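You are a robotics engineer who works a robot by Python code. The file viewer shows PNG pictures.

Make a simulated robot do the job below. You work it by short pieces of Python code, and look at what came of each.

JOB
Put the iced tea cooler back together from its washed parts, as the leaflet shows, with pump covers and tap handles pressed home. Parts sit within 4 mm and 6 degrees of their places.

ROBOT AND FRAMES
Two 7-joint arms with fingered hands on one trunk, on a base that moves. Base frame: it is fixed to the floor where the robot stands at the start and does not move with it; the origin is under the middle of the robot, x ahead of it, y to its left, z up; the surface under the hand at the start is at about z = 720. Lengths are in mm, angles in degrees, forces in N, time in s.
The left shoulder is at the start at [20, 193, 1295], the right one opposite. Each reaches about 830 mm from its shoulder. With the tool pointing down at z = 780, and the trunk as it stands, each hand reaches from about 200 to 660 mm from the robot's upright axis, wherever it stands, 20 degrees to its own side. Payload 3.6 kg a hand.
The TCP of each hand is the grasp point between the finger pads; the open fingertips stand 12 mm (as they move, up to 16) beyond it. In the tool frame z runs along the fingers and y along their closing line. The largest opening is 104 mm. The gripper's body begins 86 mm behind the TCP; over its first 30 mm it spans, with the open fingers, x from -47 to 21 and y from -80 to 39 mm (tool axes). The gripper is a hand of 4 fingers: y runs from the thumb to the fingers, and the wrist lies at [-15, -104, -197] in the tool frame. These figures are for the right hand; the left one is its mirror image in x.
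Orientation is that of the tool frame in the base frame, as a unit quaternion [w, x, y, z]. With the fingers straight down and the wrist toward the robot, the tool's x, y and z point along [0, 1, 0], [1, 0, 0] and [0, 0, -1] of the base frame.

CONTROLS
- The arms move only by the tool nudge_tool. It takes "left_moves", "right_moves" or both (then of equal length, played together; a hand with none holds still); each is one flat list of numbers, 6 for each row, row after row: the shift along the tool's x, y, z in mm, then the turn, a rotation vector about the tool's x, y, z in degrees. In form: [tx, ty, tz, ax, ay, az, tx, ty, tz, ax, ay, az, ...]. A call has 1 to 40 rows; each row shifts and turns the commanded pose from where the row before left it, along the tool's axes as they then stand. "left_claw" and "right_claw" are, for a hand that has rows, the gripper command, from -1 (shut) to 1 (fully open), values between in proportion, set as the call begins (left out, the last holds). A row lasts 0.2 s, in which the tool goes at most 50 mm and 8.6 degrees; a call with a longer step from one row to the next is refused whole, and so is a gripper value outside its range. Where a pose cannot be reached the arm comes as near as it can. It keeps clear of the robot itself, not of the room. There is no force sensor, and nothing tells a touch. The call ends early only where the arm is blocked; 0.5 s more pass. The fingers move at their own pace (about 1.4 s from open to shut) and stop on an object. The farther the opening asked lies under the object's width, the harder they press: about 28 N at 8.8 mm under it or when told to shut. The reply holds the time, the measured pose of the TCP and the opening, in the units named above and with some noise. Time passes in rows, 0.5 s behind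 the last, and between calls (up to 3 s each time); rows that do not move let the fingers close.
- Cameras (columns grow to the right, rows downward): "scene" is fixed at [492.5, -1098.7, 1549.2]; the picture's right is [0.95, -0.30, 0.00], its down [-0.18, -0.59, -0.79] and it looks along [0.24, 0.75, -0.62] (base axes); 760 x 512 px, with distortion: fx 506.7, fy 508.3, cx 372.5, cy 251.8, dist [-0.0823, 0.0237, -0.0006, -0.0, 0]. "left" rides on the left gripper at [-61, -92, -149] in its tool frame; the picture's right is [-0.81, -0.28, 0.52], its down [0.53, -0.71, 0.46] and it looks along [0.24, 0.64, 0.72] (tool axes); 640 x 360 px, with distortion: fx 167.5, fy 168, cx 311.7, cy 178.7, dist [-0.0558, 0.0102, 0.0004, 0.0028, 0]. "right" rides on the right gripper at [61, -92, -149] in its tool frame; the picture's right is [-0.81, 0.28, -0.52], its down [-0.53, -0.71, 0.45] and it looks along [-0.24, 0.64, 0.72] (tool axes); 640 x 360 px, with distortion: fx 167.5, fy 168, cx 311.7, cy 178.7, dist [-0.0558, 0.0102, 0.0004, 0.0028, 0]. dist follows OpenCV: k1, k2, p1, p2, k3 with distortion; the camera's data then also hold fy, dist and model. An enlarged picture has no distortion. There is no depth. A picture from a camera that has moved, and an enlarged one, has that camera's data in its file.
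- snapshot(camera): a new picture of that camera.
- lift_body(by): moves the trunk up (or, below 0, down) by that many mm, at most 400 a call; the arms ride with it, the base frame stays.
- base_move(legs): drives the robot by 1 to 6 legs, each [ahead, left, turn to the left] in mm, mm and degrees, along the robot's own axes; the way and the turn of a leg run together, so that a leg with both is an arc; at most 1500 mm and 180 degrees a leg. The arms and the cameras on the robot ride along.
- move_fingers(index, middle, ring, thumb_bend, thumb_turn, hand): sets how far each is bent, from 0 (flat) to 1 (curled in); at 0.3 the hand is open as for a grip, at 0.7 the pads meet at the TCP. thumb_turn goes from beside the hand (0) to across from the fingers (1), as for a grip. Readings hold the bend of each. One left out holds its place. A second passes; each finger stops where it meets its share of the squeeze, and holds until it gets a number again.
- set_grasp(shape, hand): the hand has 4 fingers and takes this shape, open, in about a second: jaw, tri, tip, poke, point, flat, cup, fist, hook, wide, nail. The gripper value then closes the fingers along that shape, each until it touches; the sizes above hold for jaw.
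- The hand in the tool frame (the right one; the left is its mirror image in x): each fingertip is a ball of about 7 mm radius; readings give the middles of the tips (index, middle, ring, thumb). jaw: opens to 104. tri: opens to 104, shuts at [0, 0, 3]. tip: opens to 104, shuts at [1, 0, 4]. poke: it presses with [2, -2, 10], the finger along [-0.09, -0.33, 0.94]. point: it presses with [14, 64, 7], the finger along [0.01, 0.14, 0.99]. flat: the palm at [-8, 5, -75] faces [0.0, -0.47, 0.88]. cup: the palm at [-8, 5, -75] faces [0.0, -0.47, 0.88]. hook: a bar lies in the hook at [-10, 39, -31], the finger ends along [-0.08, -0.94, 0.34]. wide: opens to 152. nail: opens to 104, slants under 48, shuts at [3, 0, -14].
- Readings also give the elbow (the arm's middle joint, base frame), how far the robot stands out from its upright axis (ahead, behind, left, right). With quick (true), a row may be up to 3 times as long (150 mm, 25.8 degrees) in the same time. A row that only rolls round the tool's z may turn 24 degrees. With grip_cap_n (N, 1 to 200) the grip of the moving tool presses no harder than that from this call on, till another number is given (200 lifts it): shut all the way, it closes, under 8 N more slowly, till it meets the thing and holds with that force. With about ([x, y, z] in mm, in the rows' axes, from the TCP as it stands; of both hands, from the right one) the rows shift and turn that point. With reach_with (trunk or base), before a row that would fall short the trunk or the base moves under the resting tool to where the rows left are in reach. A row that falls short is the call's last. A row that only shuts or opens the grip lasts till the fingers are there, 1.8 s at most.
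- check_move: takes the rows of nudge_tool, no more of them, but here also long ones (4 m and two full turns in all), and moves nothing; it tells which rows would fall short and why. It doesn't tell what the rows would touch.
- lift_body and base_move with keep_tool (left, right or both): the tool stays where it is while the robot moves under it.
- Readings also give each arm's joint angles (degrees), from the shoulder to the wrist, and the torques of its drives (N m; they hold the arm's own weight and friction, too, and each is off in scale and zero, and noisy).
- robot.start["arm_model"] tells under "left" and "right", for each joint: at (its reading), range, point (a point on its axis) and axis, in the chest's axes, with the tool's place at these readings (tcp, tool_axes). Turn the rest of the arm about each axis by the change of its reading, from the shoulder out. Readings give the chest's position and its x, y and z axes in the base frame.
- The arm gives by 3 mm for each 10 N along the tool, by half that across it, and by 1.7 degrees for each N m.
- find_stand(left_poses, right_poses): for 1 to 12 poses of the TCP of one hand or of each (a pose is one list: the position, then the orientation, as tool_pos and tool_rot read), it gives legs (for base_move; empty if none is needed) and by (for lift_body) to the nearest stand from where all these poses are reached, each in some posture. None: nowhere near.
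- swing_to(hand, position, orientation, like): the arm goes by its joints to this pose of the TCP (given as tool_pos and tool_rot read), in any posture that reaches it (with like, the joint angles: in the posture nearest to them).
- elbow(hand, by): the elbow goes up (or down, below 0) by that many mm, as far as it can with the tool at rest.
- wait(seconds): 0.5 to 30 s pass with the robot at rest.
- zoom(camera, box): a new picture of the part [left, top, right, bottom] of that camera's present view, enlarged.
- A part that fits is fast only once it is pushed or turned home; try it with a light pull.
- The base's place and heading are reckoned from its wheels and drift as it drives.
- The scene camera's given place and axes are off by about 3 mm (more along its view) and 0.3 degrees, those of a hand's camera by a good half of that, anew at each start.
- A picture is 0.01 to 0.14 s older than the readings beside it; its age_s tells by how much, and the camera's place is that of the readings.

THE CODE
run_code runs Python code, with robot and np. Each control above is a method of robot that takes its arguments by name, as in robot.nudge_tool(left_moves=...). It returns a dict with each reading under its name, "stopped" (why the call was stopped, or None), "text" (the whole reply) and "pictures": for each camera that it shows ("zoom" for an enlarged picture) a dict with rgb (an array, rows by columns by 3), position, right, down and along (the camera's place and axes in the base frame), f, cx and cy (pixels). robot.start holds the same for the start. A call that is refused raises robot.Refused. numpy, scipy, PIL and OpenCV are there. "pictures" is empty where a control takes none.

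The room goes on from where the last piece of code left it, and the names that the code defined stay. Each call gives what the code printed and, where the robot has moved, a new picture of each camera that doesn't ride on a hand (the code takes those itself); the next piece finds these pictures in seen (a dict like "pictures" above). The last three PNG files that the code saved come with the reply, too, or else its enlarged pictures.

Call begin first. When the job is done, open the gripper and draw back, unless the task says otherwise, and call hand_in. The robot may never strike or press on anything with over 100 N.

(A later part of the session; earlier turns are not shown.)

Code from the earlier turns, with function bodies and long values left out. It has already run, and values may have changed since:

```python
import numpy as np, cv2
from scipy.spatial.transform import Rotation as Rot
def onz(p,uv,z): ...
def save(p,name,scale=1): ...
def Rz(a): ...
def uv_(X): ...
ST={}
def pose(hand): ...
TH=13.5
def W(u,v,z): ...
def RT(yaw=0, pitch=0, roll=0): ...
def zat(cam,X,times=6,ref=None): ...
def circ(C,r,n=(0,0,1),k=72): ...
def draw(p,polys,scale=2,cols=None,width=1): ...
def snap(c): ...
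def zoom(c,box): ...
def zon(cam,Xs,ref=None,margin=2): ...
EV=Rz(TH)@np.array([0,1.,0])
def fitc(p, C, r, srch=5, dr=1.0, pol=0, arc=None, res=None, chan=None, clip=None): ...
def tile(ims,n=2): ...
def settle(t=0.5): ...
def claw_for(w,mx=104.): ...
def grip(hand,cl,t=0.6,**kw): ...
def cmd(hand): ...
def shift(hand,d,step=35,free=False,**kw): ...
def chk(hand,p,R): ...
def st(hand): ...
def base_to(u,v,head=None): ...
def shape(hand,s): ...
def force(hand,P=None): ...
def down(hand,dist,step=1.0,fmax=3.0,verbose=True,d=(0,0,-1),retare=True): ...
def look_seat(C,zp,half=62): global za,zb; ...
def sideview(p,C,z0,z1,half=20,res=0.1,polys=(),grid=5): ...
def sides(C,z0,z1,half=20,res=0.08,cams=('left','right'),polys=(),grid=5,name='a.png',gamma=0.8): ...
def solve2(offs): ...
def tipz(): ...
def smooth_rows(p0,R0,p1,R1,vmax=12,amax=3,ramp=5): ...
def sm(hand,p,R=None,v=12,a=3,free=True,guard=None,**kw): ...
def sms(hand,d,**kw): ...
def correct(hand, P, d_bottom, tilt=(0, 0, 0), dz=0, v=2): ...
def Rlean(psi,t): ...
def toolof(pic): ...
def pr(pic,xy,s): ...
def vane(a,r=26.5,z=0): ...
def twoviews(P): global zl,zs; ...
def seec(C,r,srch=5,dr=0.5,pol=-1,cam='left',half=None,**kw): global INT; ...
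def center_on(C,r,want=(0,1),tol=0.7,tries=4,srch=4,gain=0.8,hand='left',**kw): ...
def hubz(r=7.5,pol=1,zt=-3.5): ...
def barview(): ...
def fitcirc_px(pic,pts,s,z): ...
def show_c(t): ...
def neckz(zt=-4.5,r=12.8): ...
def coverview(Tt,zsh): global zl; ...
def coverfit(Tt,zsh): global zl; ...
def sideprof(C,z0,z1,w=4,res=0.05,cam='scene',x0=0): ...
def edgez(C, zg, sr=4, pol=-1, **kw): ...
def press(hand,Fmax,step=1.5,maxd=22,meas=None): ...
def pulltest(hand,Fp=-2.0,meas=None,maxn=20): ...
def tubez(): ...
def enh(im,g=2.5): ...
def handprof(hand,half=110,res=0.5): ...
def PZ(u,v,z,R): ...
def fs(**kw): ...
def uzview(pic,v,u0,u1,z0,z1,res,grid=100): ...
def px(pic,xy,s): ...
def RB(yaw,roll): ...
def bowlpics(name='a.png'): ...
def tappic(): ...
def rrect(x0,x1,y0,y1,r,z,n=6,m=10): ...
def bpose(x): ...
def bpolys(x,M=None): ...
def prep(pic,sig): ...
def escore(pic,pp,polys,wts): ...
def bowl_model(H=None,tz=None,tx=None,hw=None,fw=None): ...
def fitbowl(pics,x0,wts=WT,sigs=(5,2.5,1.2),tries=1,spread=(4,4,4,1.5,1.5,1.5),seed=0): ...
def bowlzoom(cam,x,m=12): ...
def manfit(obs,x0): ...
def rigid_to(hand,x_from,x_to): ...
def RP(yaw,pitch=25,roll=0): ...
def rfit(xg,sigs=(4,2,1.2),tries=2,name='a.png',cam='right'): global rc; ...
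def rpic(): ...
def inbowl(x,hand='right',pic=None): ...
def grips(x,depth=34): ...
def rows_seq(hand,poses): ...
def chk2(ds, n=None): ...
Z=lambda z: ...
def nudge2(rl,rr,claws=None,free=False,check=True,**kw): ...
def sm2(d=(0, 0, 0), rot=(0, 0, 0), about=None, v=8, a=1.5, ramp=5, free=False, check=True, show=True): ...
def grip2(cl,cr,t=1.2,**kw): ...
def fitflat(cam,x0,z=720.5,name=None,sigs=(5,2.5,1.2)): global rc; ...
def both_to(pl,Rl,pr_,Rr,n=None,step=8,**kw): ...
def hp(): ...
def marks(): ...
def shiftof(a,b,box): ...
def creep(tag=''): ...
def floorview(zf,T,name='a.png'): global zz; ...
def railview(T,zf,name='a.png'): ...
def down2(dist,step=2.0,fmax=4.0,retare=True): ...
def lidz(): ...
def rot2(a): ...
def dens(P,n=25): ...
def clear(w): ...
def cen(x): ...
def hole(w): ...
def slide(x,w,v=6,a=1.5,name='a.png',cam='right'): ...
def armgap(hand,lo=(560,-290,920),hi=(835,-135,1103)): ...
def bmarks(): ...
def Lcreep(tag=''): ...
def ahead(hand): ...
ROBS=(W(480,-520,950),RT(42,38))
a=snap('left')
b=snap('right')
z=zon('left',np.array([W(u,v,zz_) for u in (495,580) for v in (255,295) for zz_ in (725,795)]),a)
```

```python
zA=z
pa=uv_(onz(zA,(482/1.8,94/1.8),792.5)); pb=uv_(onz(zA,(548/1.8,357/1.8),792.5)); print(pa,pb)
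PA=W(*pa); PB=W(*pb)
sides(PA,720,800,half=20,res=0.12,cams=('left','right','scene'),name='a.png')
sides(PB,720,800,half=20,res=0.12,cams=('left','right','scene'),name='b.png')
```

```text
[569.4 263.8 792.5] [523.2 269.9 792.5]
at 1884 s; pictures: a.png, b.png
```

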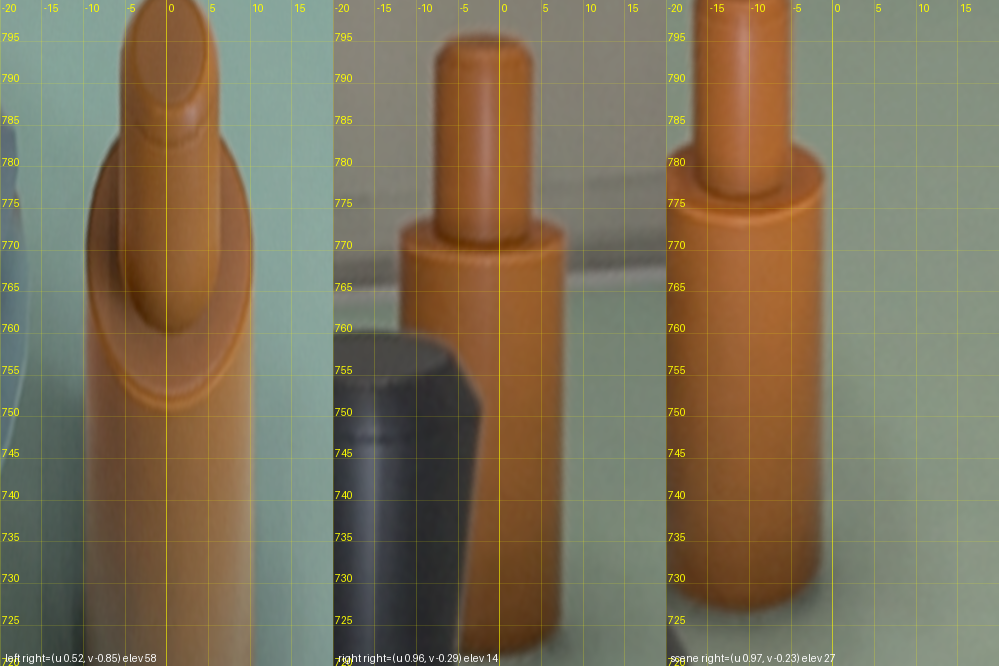

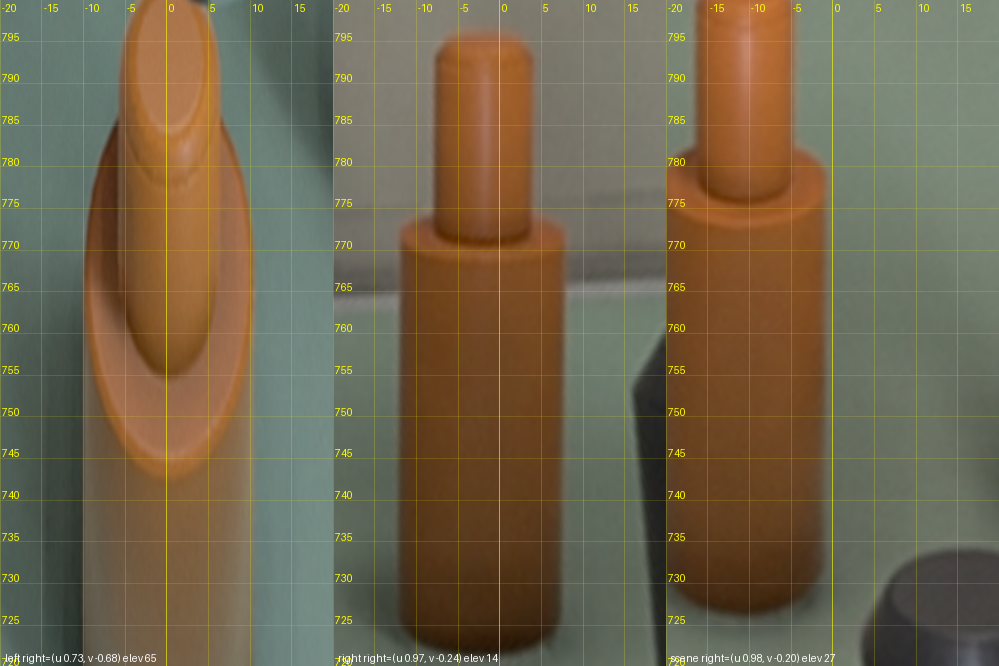

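```python
PA=W(568.1,263.0,795); PB=W(522.4,269.0,795)
Rk=RT(20)
shape('left','tri'); grip('left',claw_for(30),0.6,grip_cap_n=9)
sm('left',PA+Z(40),Rk,v=12); sm('left',PA+Z(18),Rk,v=6); st('left')
c,im=seec(PA,4.4,3,0.4,pol=0,cam='left',half=20); save(im,'a.png')
sides(PA,760,810,half=20,res=0.1,cams=('left','right'),name='b.png')
```

```text
grip 28.4 [[-9.0, 22.5, 4.0], [9.6, 21.1, 4.4], [25.0, -7.3, -54.4], [0.2, -23.0, 3.2]]
left [568.1 260.3 813. ] err [-0.  -2.3 -0. ] [-0.1 -0.  -0.1] w 28.3 q [  69   71 -108   98   11  -37  102] elb [ 295  339 1225]
seen [569. 264. 795.] 4.35 0.52 in tool [ 2.2  4.2 18. ]
at 1892 s; pictures: scene, a.png, b.png
```

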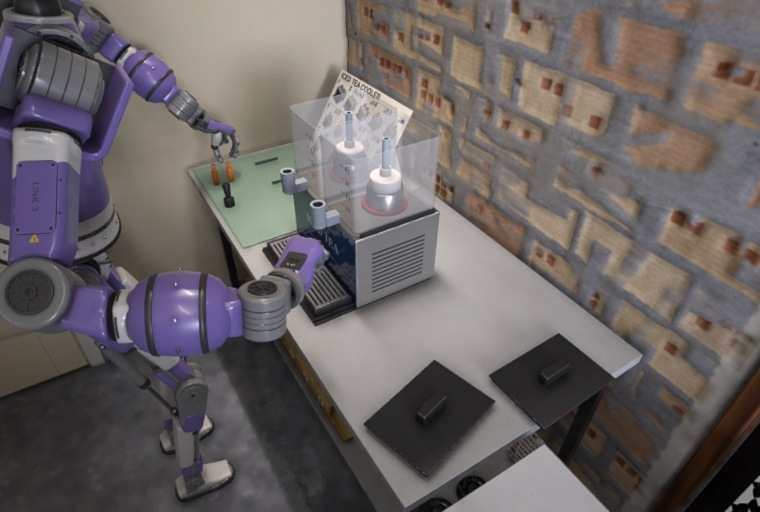

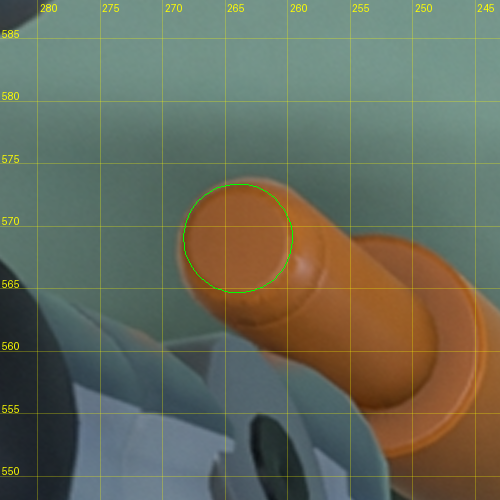

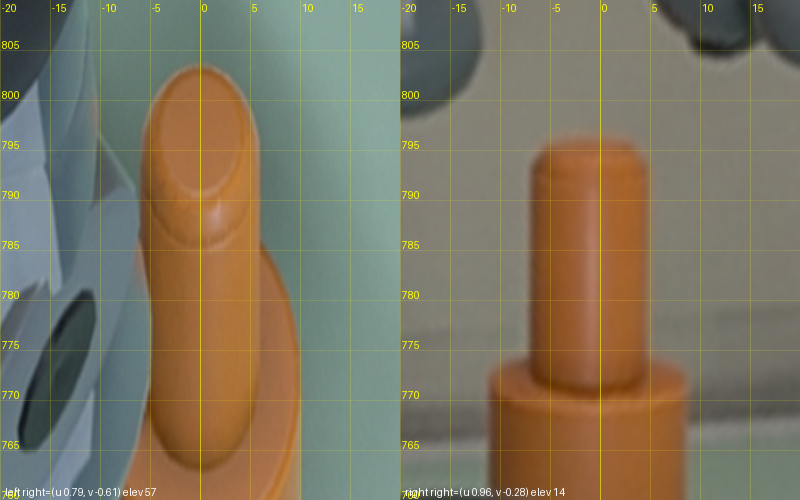

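```python
c,im=center_on(W(569,264,795.5),4.35,want=(0.2,1.0),tol=0.6,srch=3,hand='left',pol=0,dr=0.3,half=20)
p,R=cmd('left'); sm('left',np.r_[p[:2],800],R,v=4); 
c,im2=center_on(c,4.35,want=(0.2,1.0),tol=0.6,srch=3,hand='left',pol=0,dr=0.3,half=20)
save(tile([im,im2],2),'a.png'); st('left')
```

```text
seen [568.9 263.6 795.5] 4.31 0.54 in tool [ 1.9  3.9 17.5]
seen [571.1 263.3 795.5] 4.02 0.51 in tool [-0.3  1.7 17.4]
seen [570.9 263.4 795.5] 4.03 0.54 in tool [-0.2  1.4 17.5]
seen [568.9 263.4 795.5] 4.51 0.58 in tool [0.6 0.6 4.8]
left [570.  263.6 801.1] err [-0.4 -0.7  0.9] [-0.3  0.1 -0.1] w 28.3 q [  67   70 -107   95   10  -36  103] elb [ 297  337 1215]
at 1895 s; pictures: scene, a.png
```

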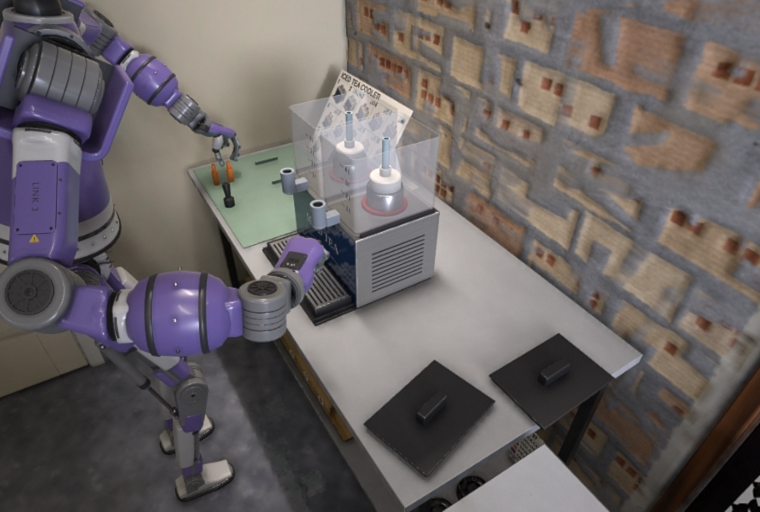

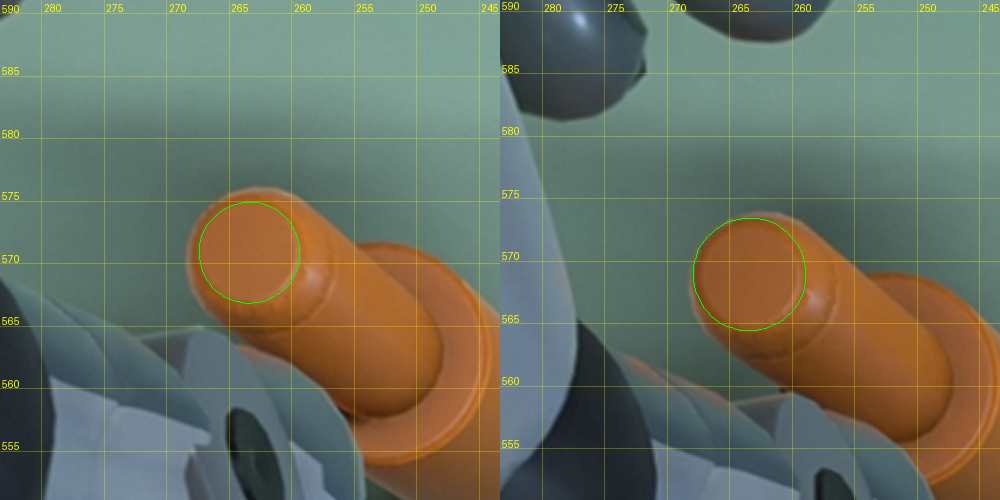

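```python
p,R=cmd('left'); sm('left',np.r_[p[:2],786.5],R,v=3); st('left')
PA=np.r_[c[:2],795.5]
sides(PA,720,810,half=22,res=0.12,cams=('left','right'),name='a.png')
grip('left',claw_for(17),0.6,grip_cap_n=8); grip('left',-1,1.4,grip_cap_n=8)
sides(PA,720,810,half=22,res=0.12,cams=('left','right'),name='b.png')
p,R=cmd('left'); sm('left',p+Z(6),R,v=2); settle(1.0); st('left')
sides(PA,720,810,half=22,res=0.12,cams=('left','right'),name='c.png')
```

```text
left [570.2 263.1 787.4] err [-0.2 -1.1  0.8] [-0.2  0.1 -0.1] w 28.3 q [  65   68 -107   92    8  -35  105] elb [ 303  329 1207]
grip 17.8 [[-9.3, 15.9, 3.0], [9.6, 16.3, 3.4], [25.1, -6.9, -55.2], [-0.1, -16.0, 3.1]]
grip 3.0 [[-9.5, 10.6, 4.8], [9.2, 8.3, 3.6], [24.7, -5.0, -65.0], [0.5, -8.7, 2.5]]
left [569.6 264.3 792.2] err [-0.7  0.1 -0.4] [-0.2 -0.1  0.1] w 3.6 q [  66   69 -107   93    9  -35  104] elb [ 300  333 1211]
at 1905 s; pictures: scene, a.png, b.png, c.png
```

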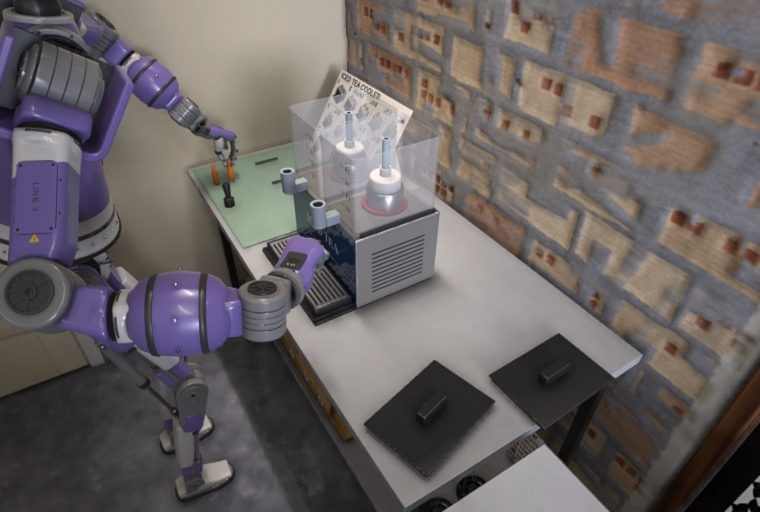

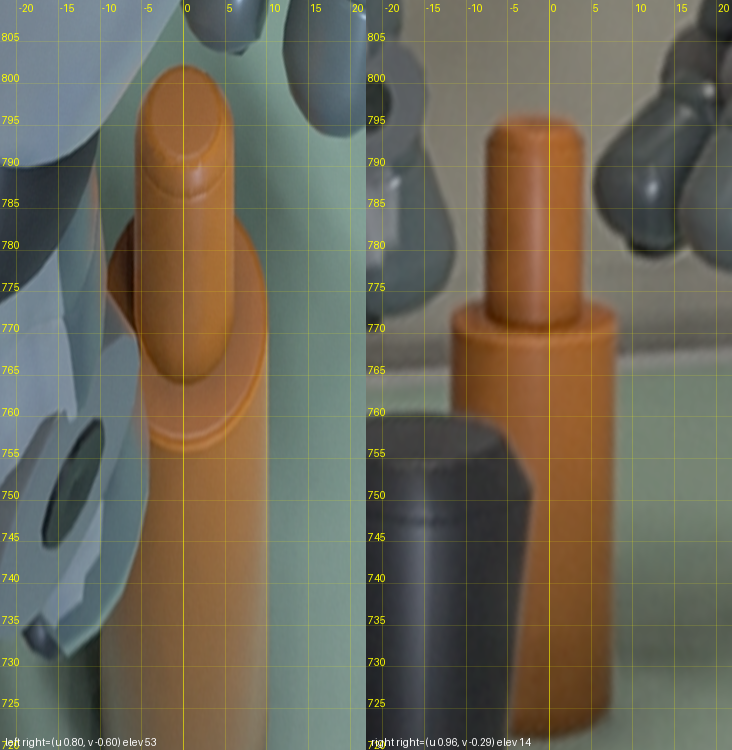

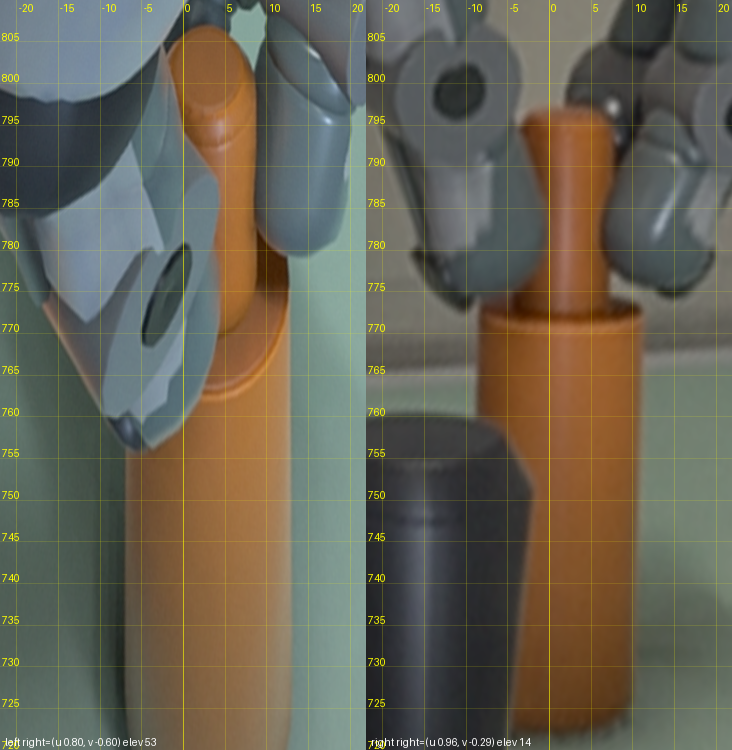

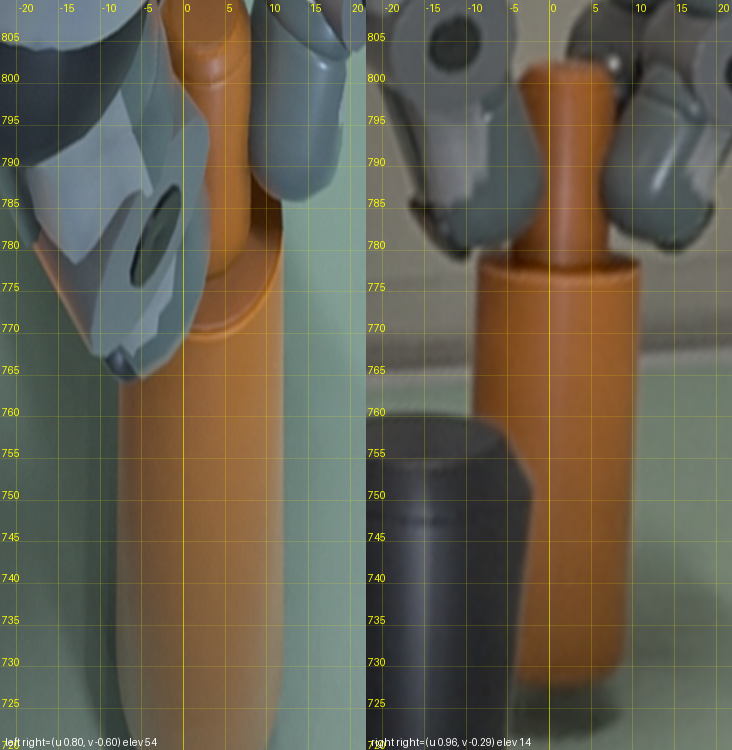

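```python
def pz(): return zat('left',pose('left')[0]-[0,0,25],4.5)['rgb'][:,140:500]
i0=pz(); settle(3.0); i1=pz()
p,R=cmd('left'); sm('left',p+Z(110),R,v=10); i2=pz()
for p_,R_ in [(W(545,100,1040),RT(-25)),(W(535,-120,1090),RT(-75)),(W(560,-369,1085),RT(-90))]: print(chk('left',p_,R_)[:160])
save(tile([i0,i1,i2],3),'a.png'); print(ST['left_gripper_width'],ST['left_fingertips'])
```

```text
every row is in reach
left fingertips at the last pose, as now bent (base frame): [[513.0, 213.0, 1036.0], [514.0, 231.0, 1037.0], [507.0, 249.0, 1105.0], [497.
every row is in reach
left fingertips at the last pose, as now bent (base frame): [[545.0, -5.0, 1085.0], [559.0, 6.0, 1086.0], [568.0, 23.0, 1154.0], [543.0, 1
every row is in reach
left fingertips at the last pose, as now bent (base frame): [[624.0, -240.0, 1079.0], [641.0, -233.0, 1080.0], [654.0, -218.0, 1148.0], [6
4.1 [[-9.4, 8.6, 3.5], [9.7, 6.1, 2.4], [24.7, -5.0, -65.0], [0.0, -9.9, 2.9]]
at 1911 s; pictures: scene, a.png
```

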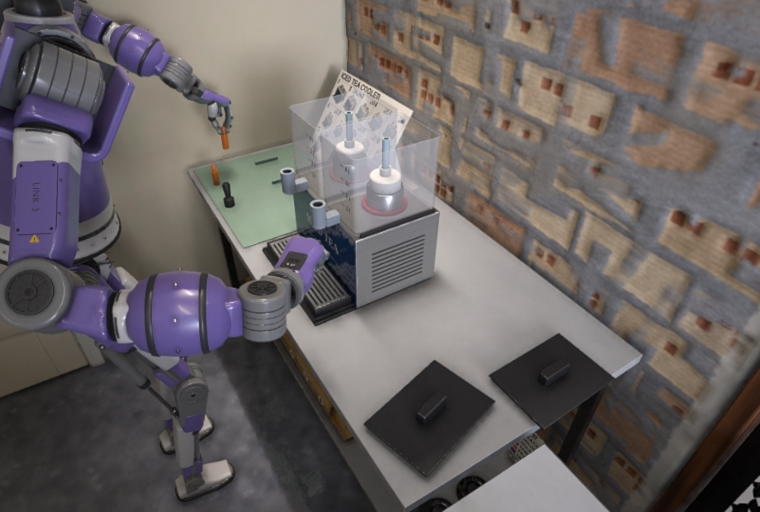

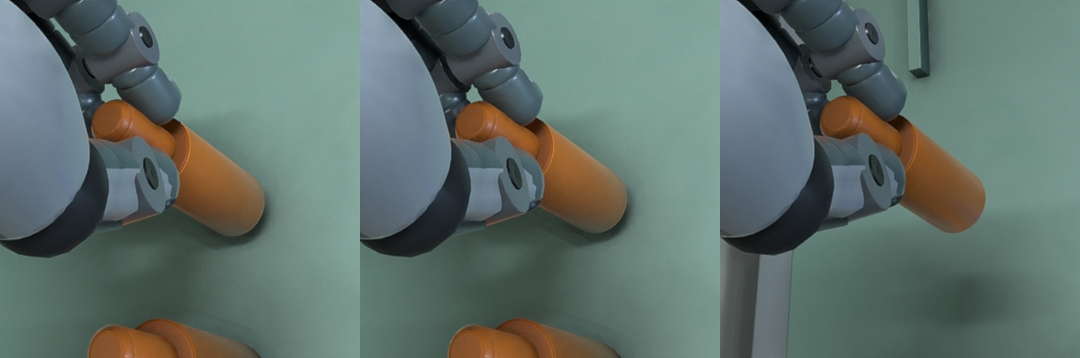

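```python
ims=[]
for p_,R_ in [(W(545,100,1040),RT(-25)),(W(535,-120,1090),RT(-75)),(W(555,-369,1085),RT(-90))]:
    sm('left',p_,R_,v=13,a=3); st('left'); ims.append(pz())
save(tile(ims,3),'a.png'); print(ST['left_gripper_width'],ST['left_fingertips'])
a=snap('left'); b=snap('right'); save(tile([a['rgb'],b['rgb']],1),'b.png',1.5)
```

```text
left [ 545.2   98.7 1039.3] err [ 0.2 -1.2 -0.6] [ 0.2 -0.   0. ] w 4.4 q [ 96  83 -98 133  59 -49  36] elb [ 258  356 1287]
left [ 533.4 -121.4 1090.4] err [-1.5 -1.3  0.4] [ 0.  -0.3 -0. ] w 2.5 q [104  46 -94 123  88 -50   3] elb [ 430  257 1306]
left [ 556.1 -368.7 1083.2] err [ 1.   0.3 -1.7] [ 0.4 -0.   0.3] w 2.0 q [ 99  -2 -91  80  94 -53 -10] elb [ 502   14 1287]
2.0 [[-9.0, 9.5, 4.7], [9.2, 7.4, 3.3], [24.7, -5.0, -65.0], [0.2, -8.4, 3.2]]
at 1926 s; pictures: scene, a.png, b.png
```

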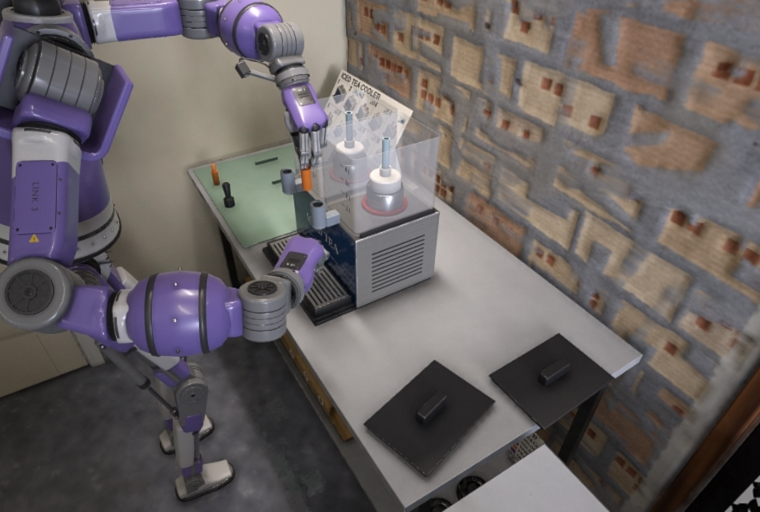

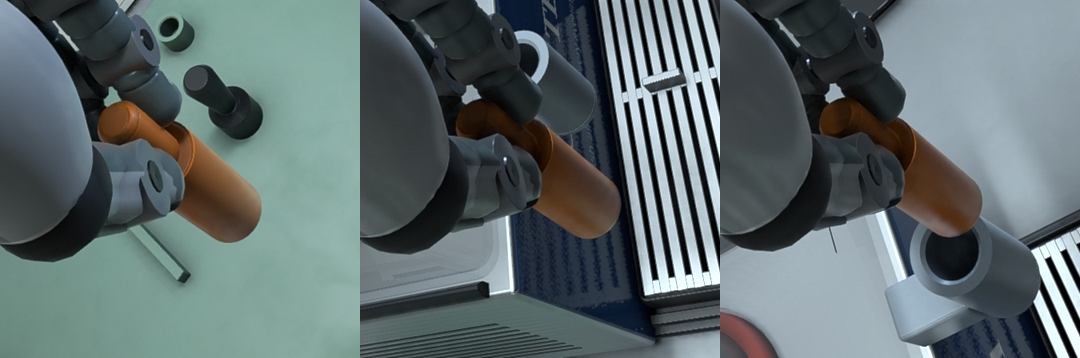

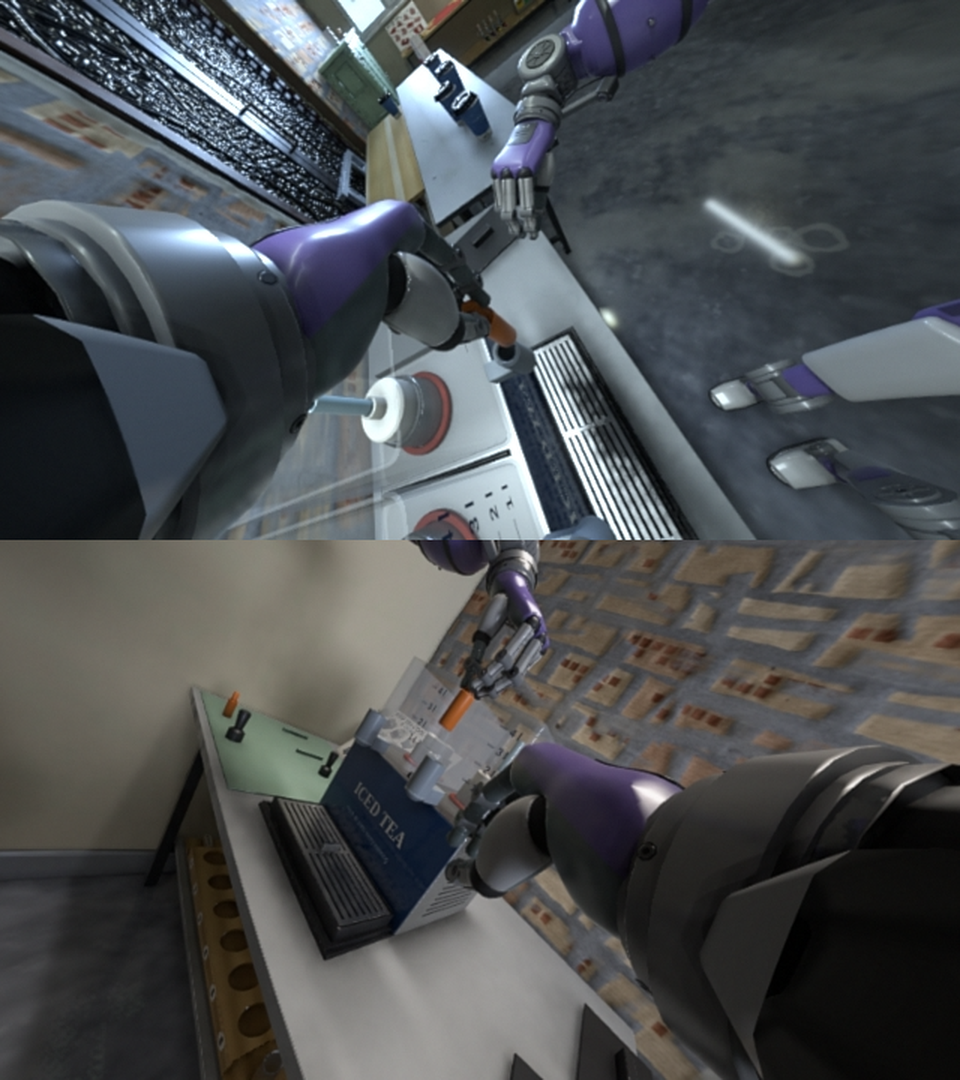

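```python
zz=zon('left',circ(W(580,-372,982),34)); c,r_,s=fitc(zz,W(580,-372,982),16,10,0.6,pol=0); print(uv_(c),r_,s); save(draw(zz,[circ(c,r_),circ(c,11.9)],1.5),'b.png')
TP=c.copy()
sm('left',np.r_[TP[:2],1062],RT(-90),v=5); st('left')
sides(TP,960,1065,half=24,res=0.12,cams=('left','right','scene'),name='a.png')
```

```text
[ 574.2 -372.8  982. ] 15.858190681111072 0.4270034856738639
left [ 575.9 -373.  1061.3] err [ 1.6 -0.1 -0.6] [ 0.4 -0.2  0.3] w 2.0 q [ 96  -4 -91  74  95 -52 -16] elb [ 496    4 1273]
at 1929 s; pictures: scene, b.png, a.png
```

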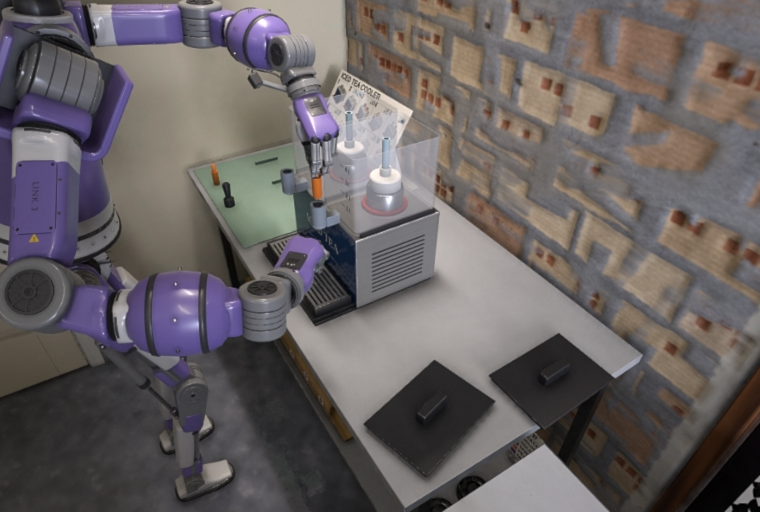

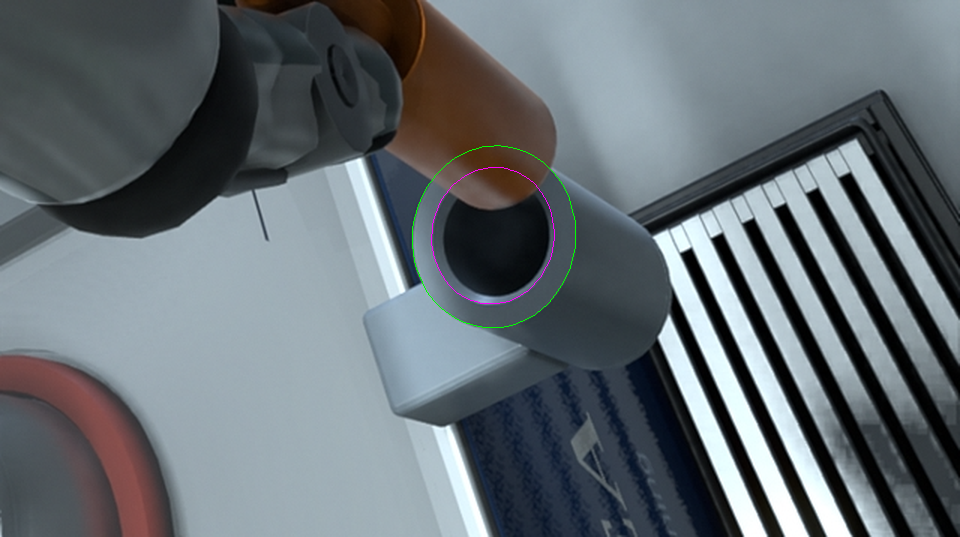

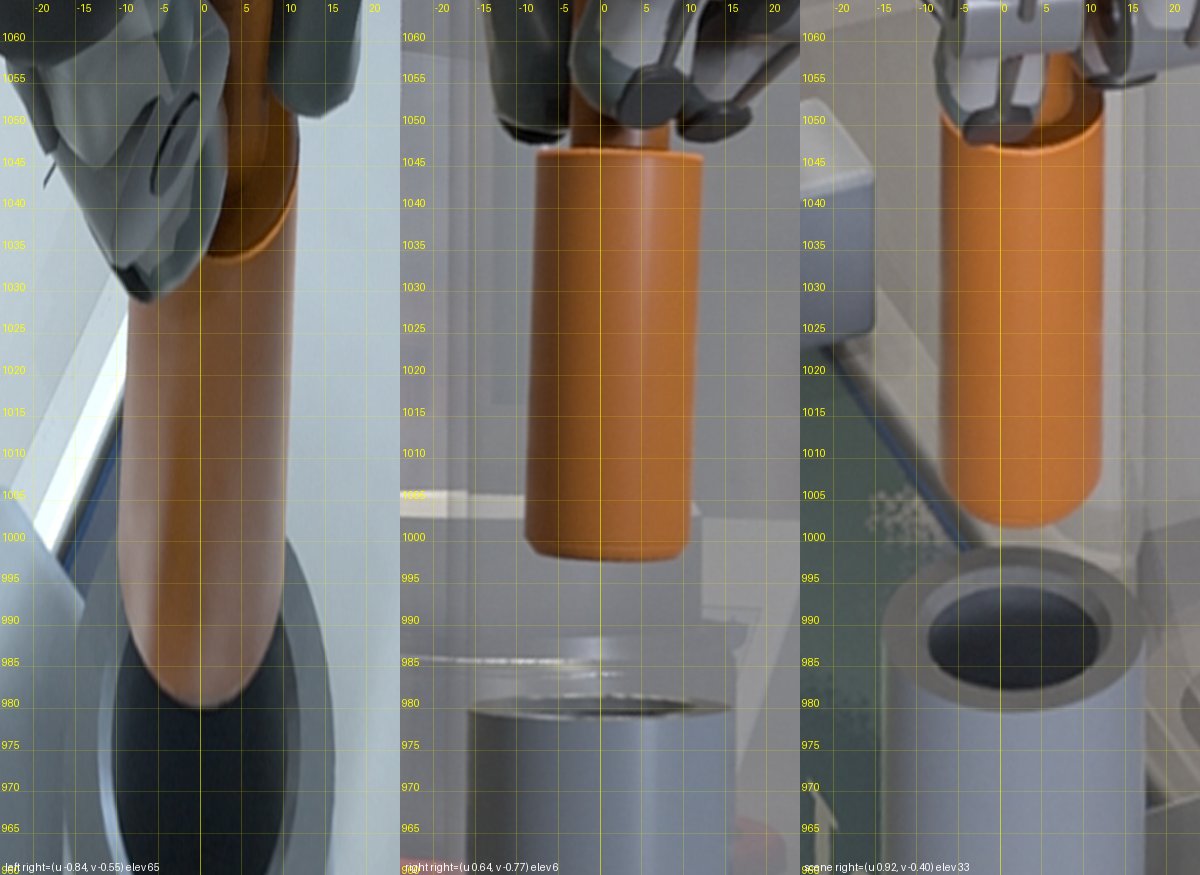

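```python
d=solve2({'left':0.15,'right':0.75,'scene':0.85}); t=solve2({'left':0.039,'right':0.035,'scene':0.007}); print(uv_(d),uv_(t*100))
correct('left',np.r_[TP[:2],999],d,t,dz=-13,v=3); st('left')
sides(TP,960,1050,half=24,res=0.11,cams=('left','right','scene'),name='a.png')
```

```text
[ 0.4 -0.8  0. ] [-1.3 -5.4  0. ]
left [ 574.6 -370.  1047.3] err [-0.2 -1.3 -1.5] [ 0.3 -0.2  0.1] w 2.6 q [ 94  -1 -92  76  95 -48 -17] elb [ 499   17 1259]
at 1931 s; pictures: scene, a.png
```

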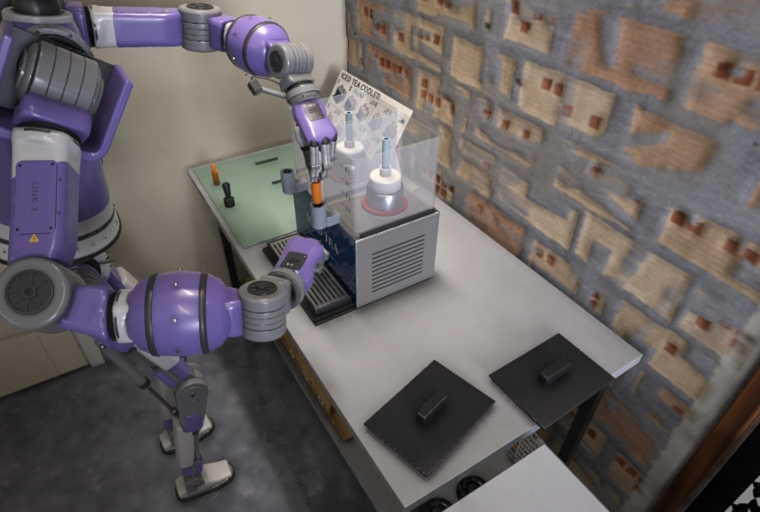

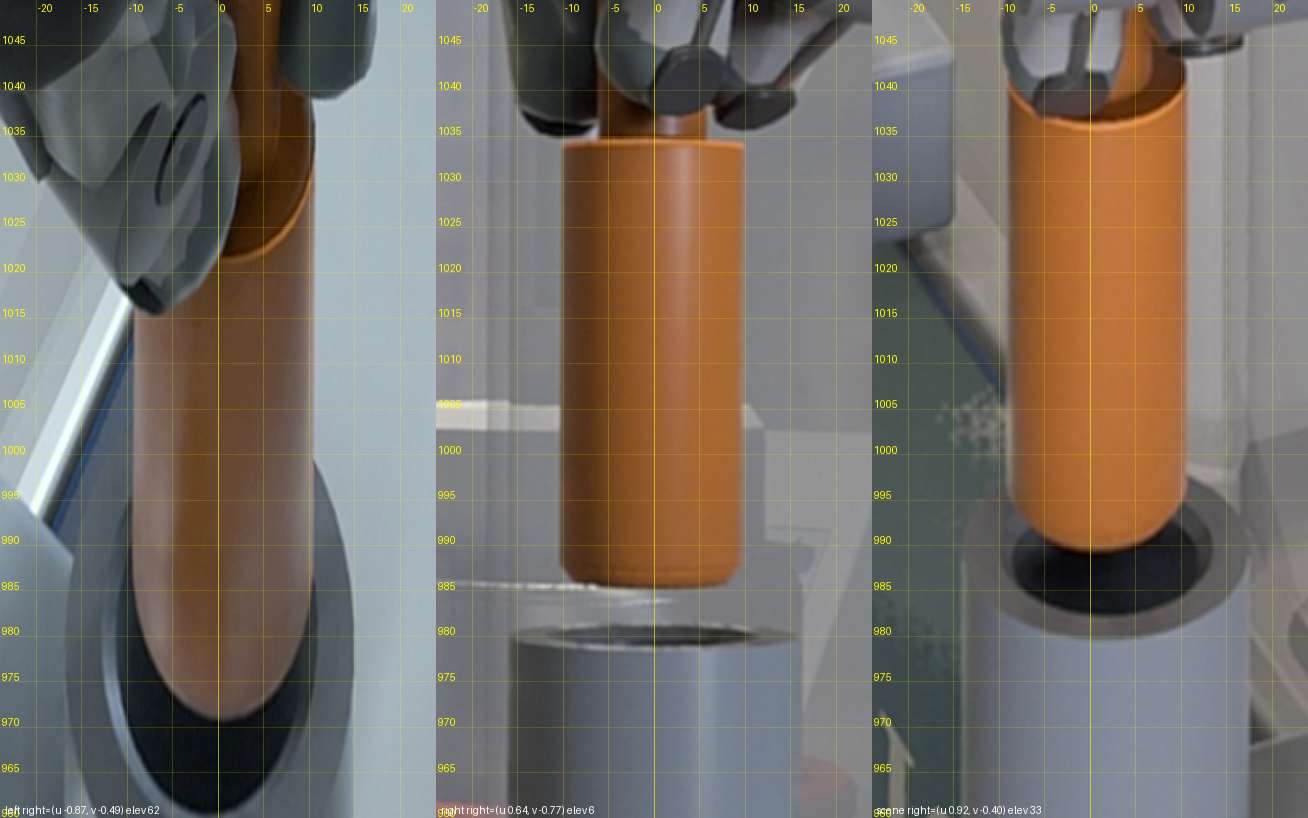

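```python
d=solve2({'left':1.5,'right':-0.4,'scene':-0.8}); print(uv_(d))
shift('left',-d*0.9+Z(-2),step=1.0,check=False)
sides(TP,965,1000,half=20,res=0.09,cams=('left','right','scene'),name='b.png')
down('left',14,step=2,fmax=3.5)
sides(TP,960,1050,half=24,res=0.11,cams=('left','right','scene'),name='a.png')
```

```text
[-1.3 -0.7  0. ]
  cmd z 1044.8 z 1042.1 err [ 0.9  0.1 -2.7] F [ 0.2 -0.6 -0.6]
  cmd z 1042.8 z 1040.8 err [ 0.6 -1.5 -2. ] F [-0.4  0.9  0.9]
  cmd z 1040.8 z 1038.4 err [ 0.8 -1.5 -2.4] F [-0.3  0.6  0.7]
  cmd z 1038.8 z 1036.1 err [ 0.2 -1.3 -2.7] F [-0.4  0.7  0.8]
  cmd z 1036.8 z 1035.3 err [ 1.1 -1.  -1.5] F [-0.4  0.7  0.9]
  cmd z 1034.8 z 1032.8 err [-0.9 -1.8 -2. ] F [-0.4  0.6  0.5]
  cmd z 1032.8 z 1030.3 err [ 0.9 -0.  -2.5] F [-0.   0.4  0.2]
at 1937 s; pictures: scene, b.png, a.png
```

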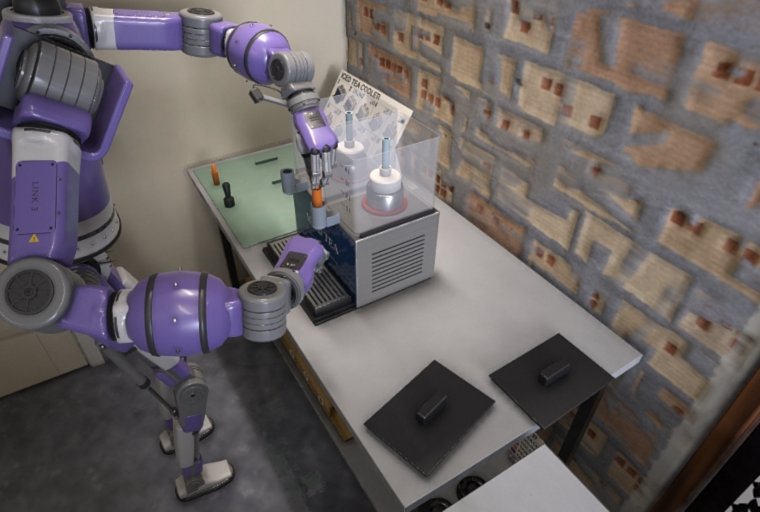

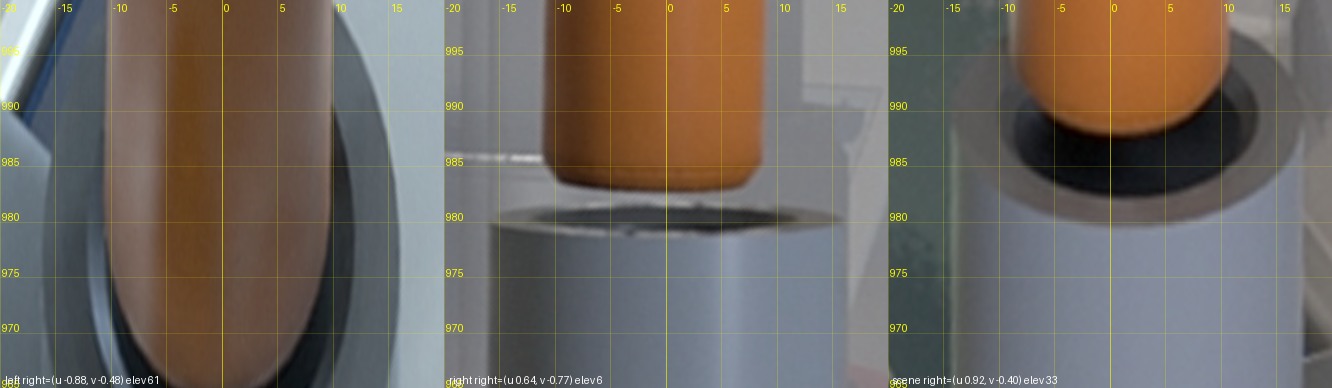

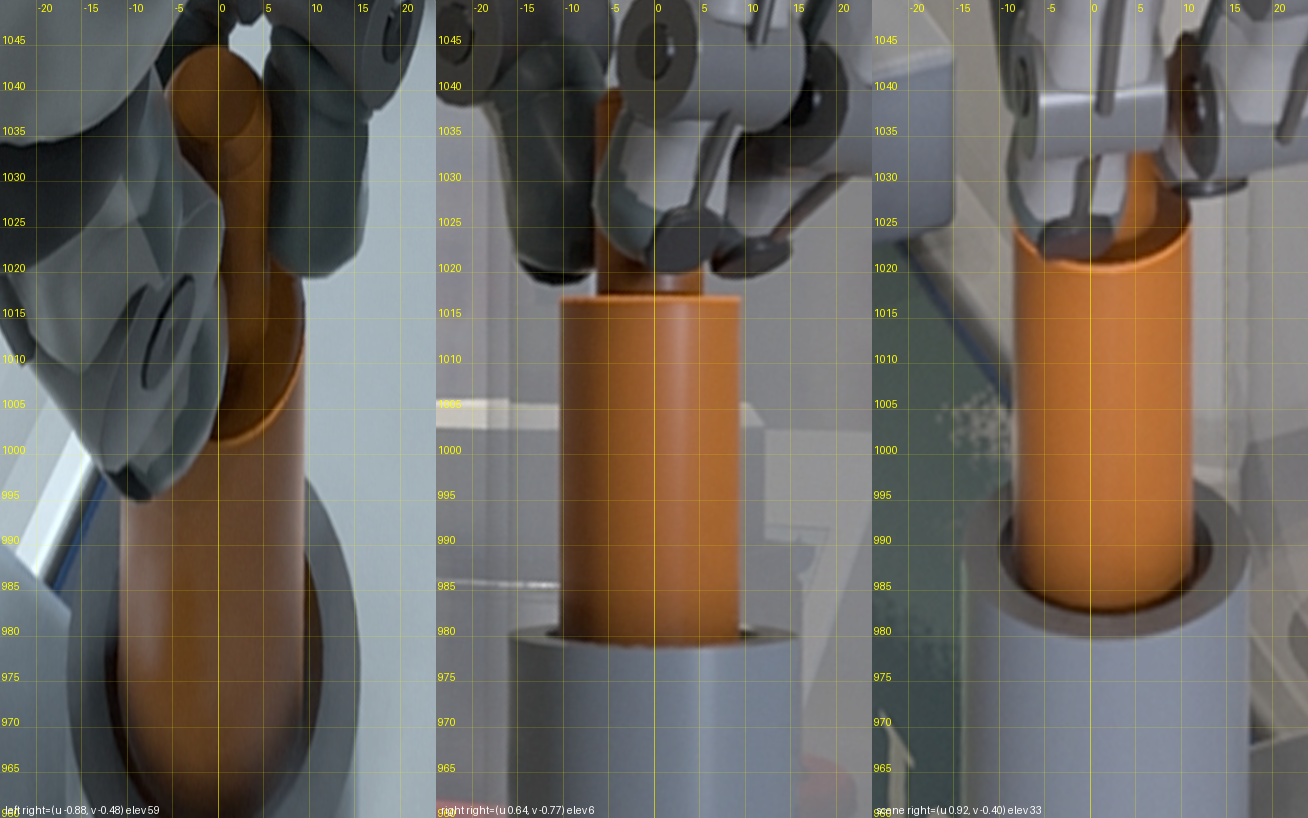

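```python
shift('left',W(0.3,-0.4,0),step=1,check=False)
down('left',10,step=2.5,fmax=3.5)
def lean_hand(hand,deg,P=None,v=2,a=1.0):
    p,R=cmd(hand); P=p+R@np.array([0,0,3.5]) if P is None else P
    D=Rot.from_rotvec(-np.radians(deg)*EV).as_matrix(); sm(hand,P+D@(p-P),D@R,v=v,a=a,free=False); print('tool z in table frame',np.round(uv_(cmd(hand)[1][:,2]*100)))
lean_hand('left',7); print(uv_(force('left')),ST['left_gripper_width'],ST['left_fingertips'])
sides(TP,960,1050,half=24,res=0.11,cams=('left','right','scene'),name='a.png')
z=zoom('scene',[270,80,400,230]); save(z['rgb'],'b.png',1.3)
```

```text
cmd z 1030.3 z 1029.0 err [ 1.  -0.8 -1.3] F [-0.4  0.5  0.1]
  cmd z 1027.8 z 1025.2 err [-0.3 -0.9 -2.6] F [-0.6  0.2 -0.1]
  cmd z 1025.3 z 1023.9 err [ 0.1 -0.1 -1.4] F [-0.7  0.7  0.7]
  cmd z 1022.8 z 1021.2 err [-0.2  0.2 -1.6] F [-0.7  0.9  1.1]
tool z in table frame [ 11.  -5. -99.]
[-1.8  1.2  1. ] 1.7 [[-9.0, 9.5, 4.7], [9.6, 7.5, 3.9], [24.7, -5.0, -65.0], [-1.4, -9.4, 2.6]]
at 1943 s; pictures: scene, a.png, b.png
```

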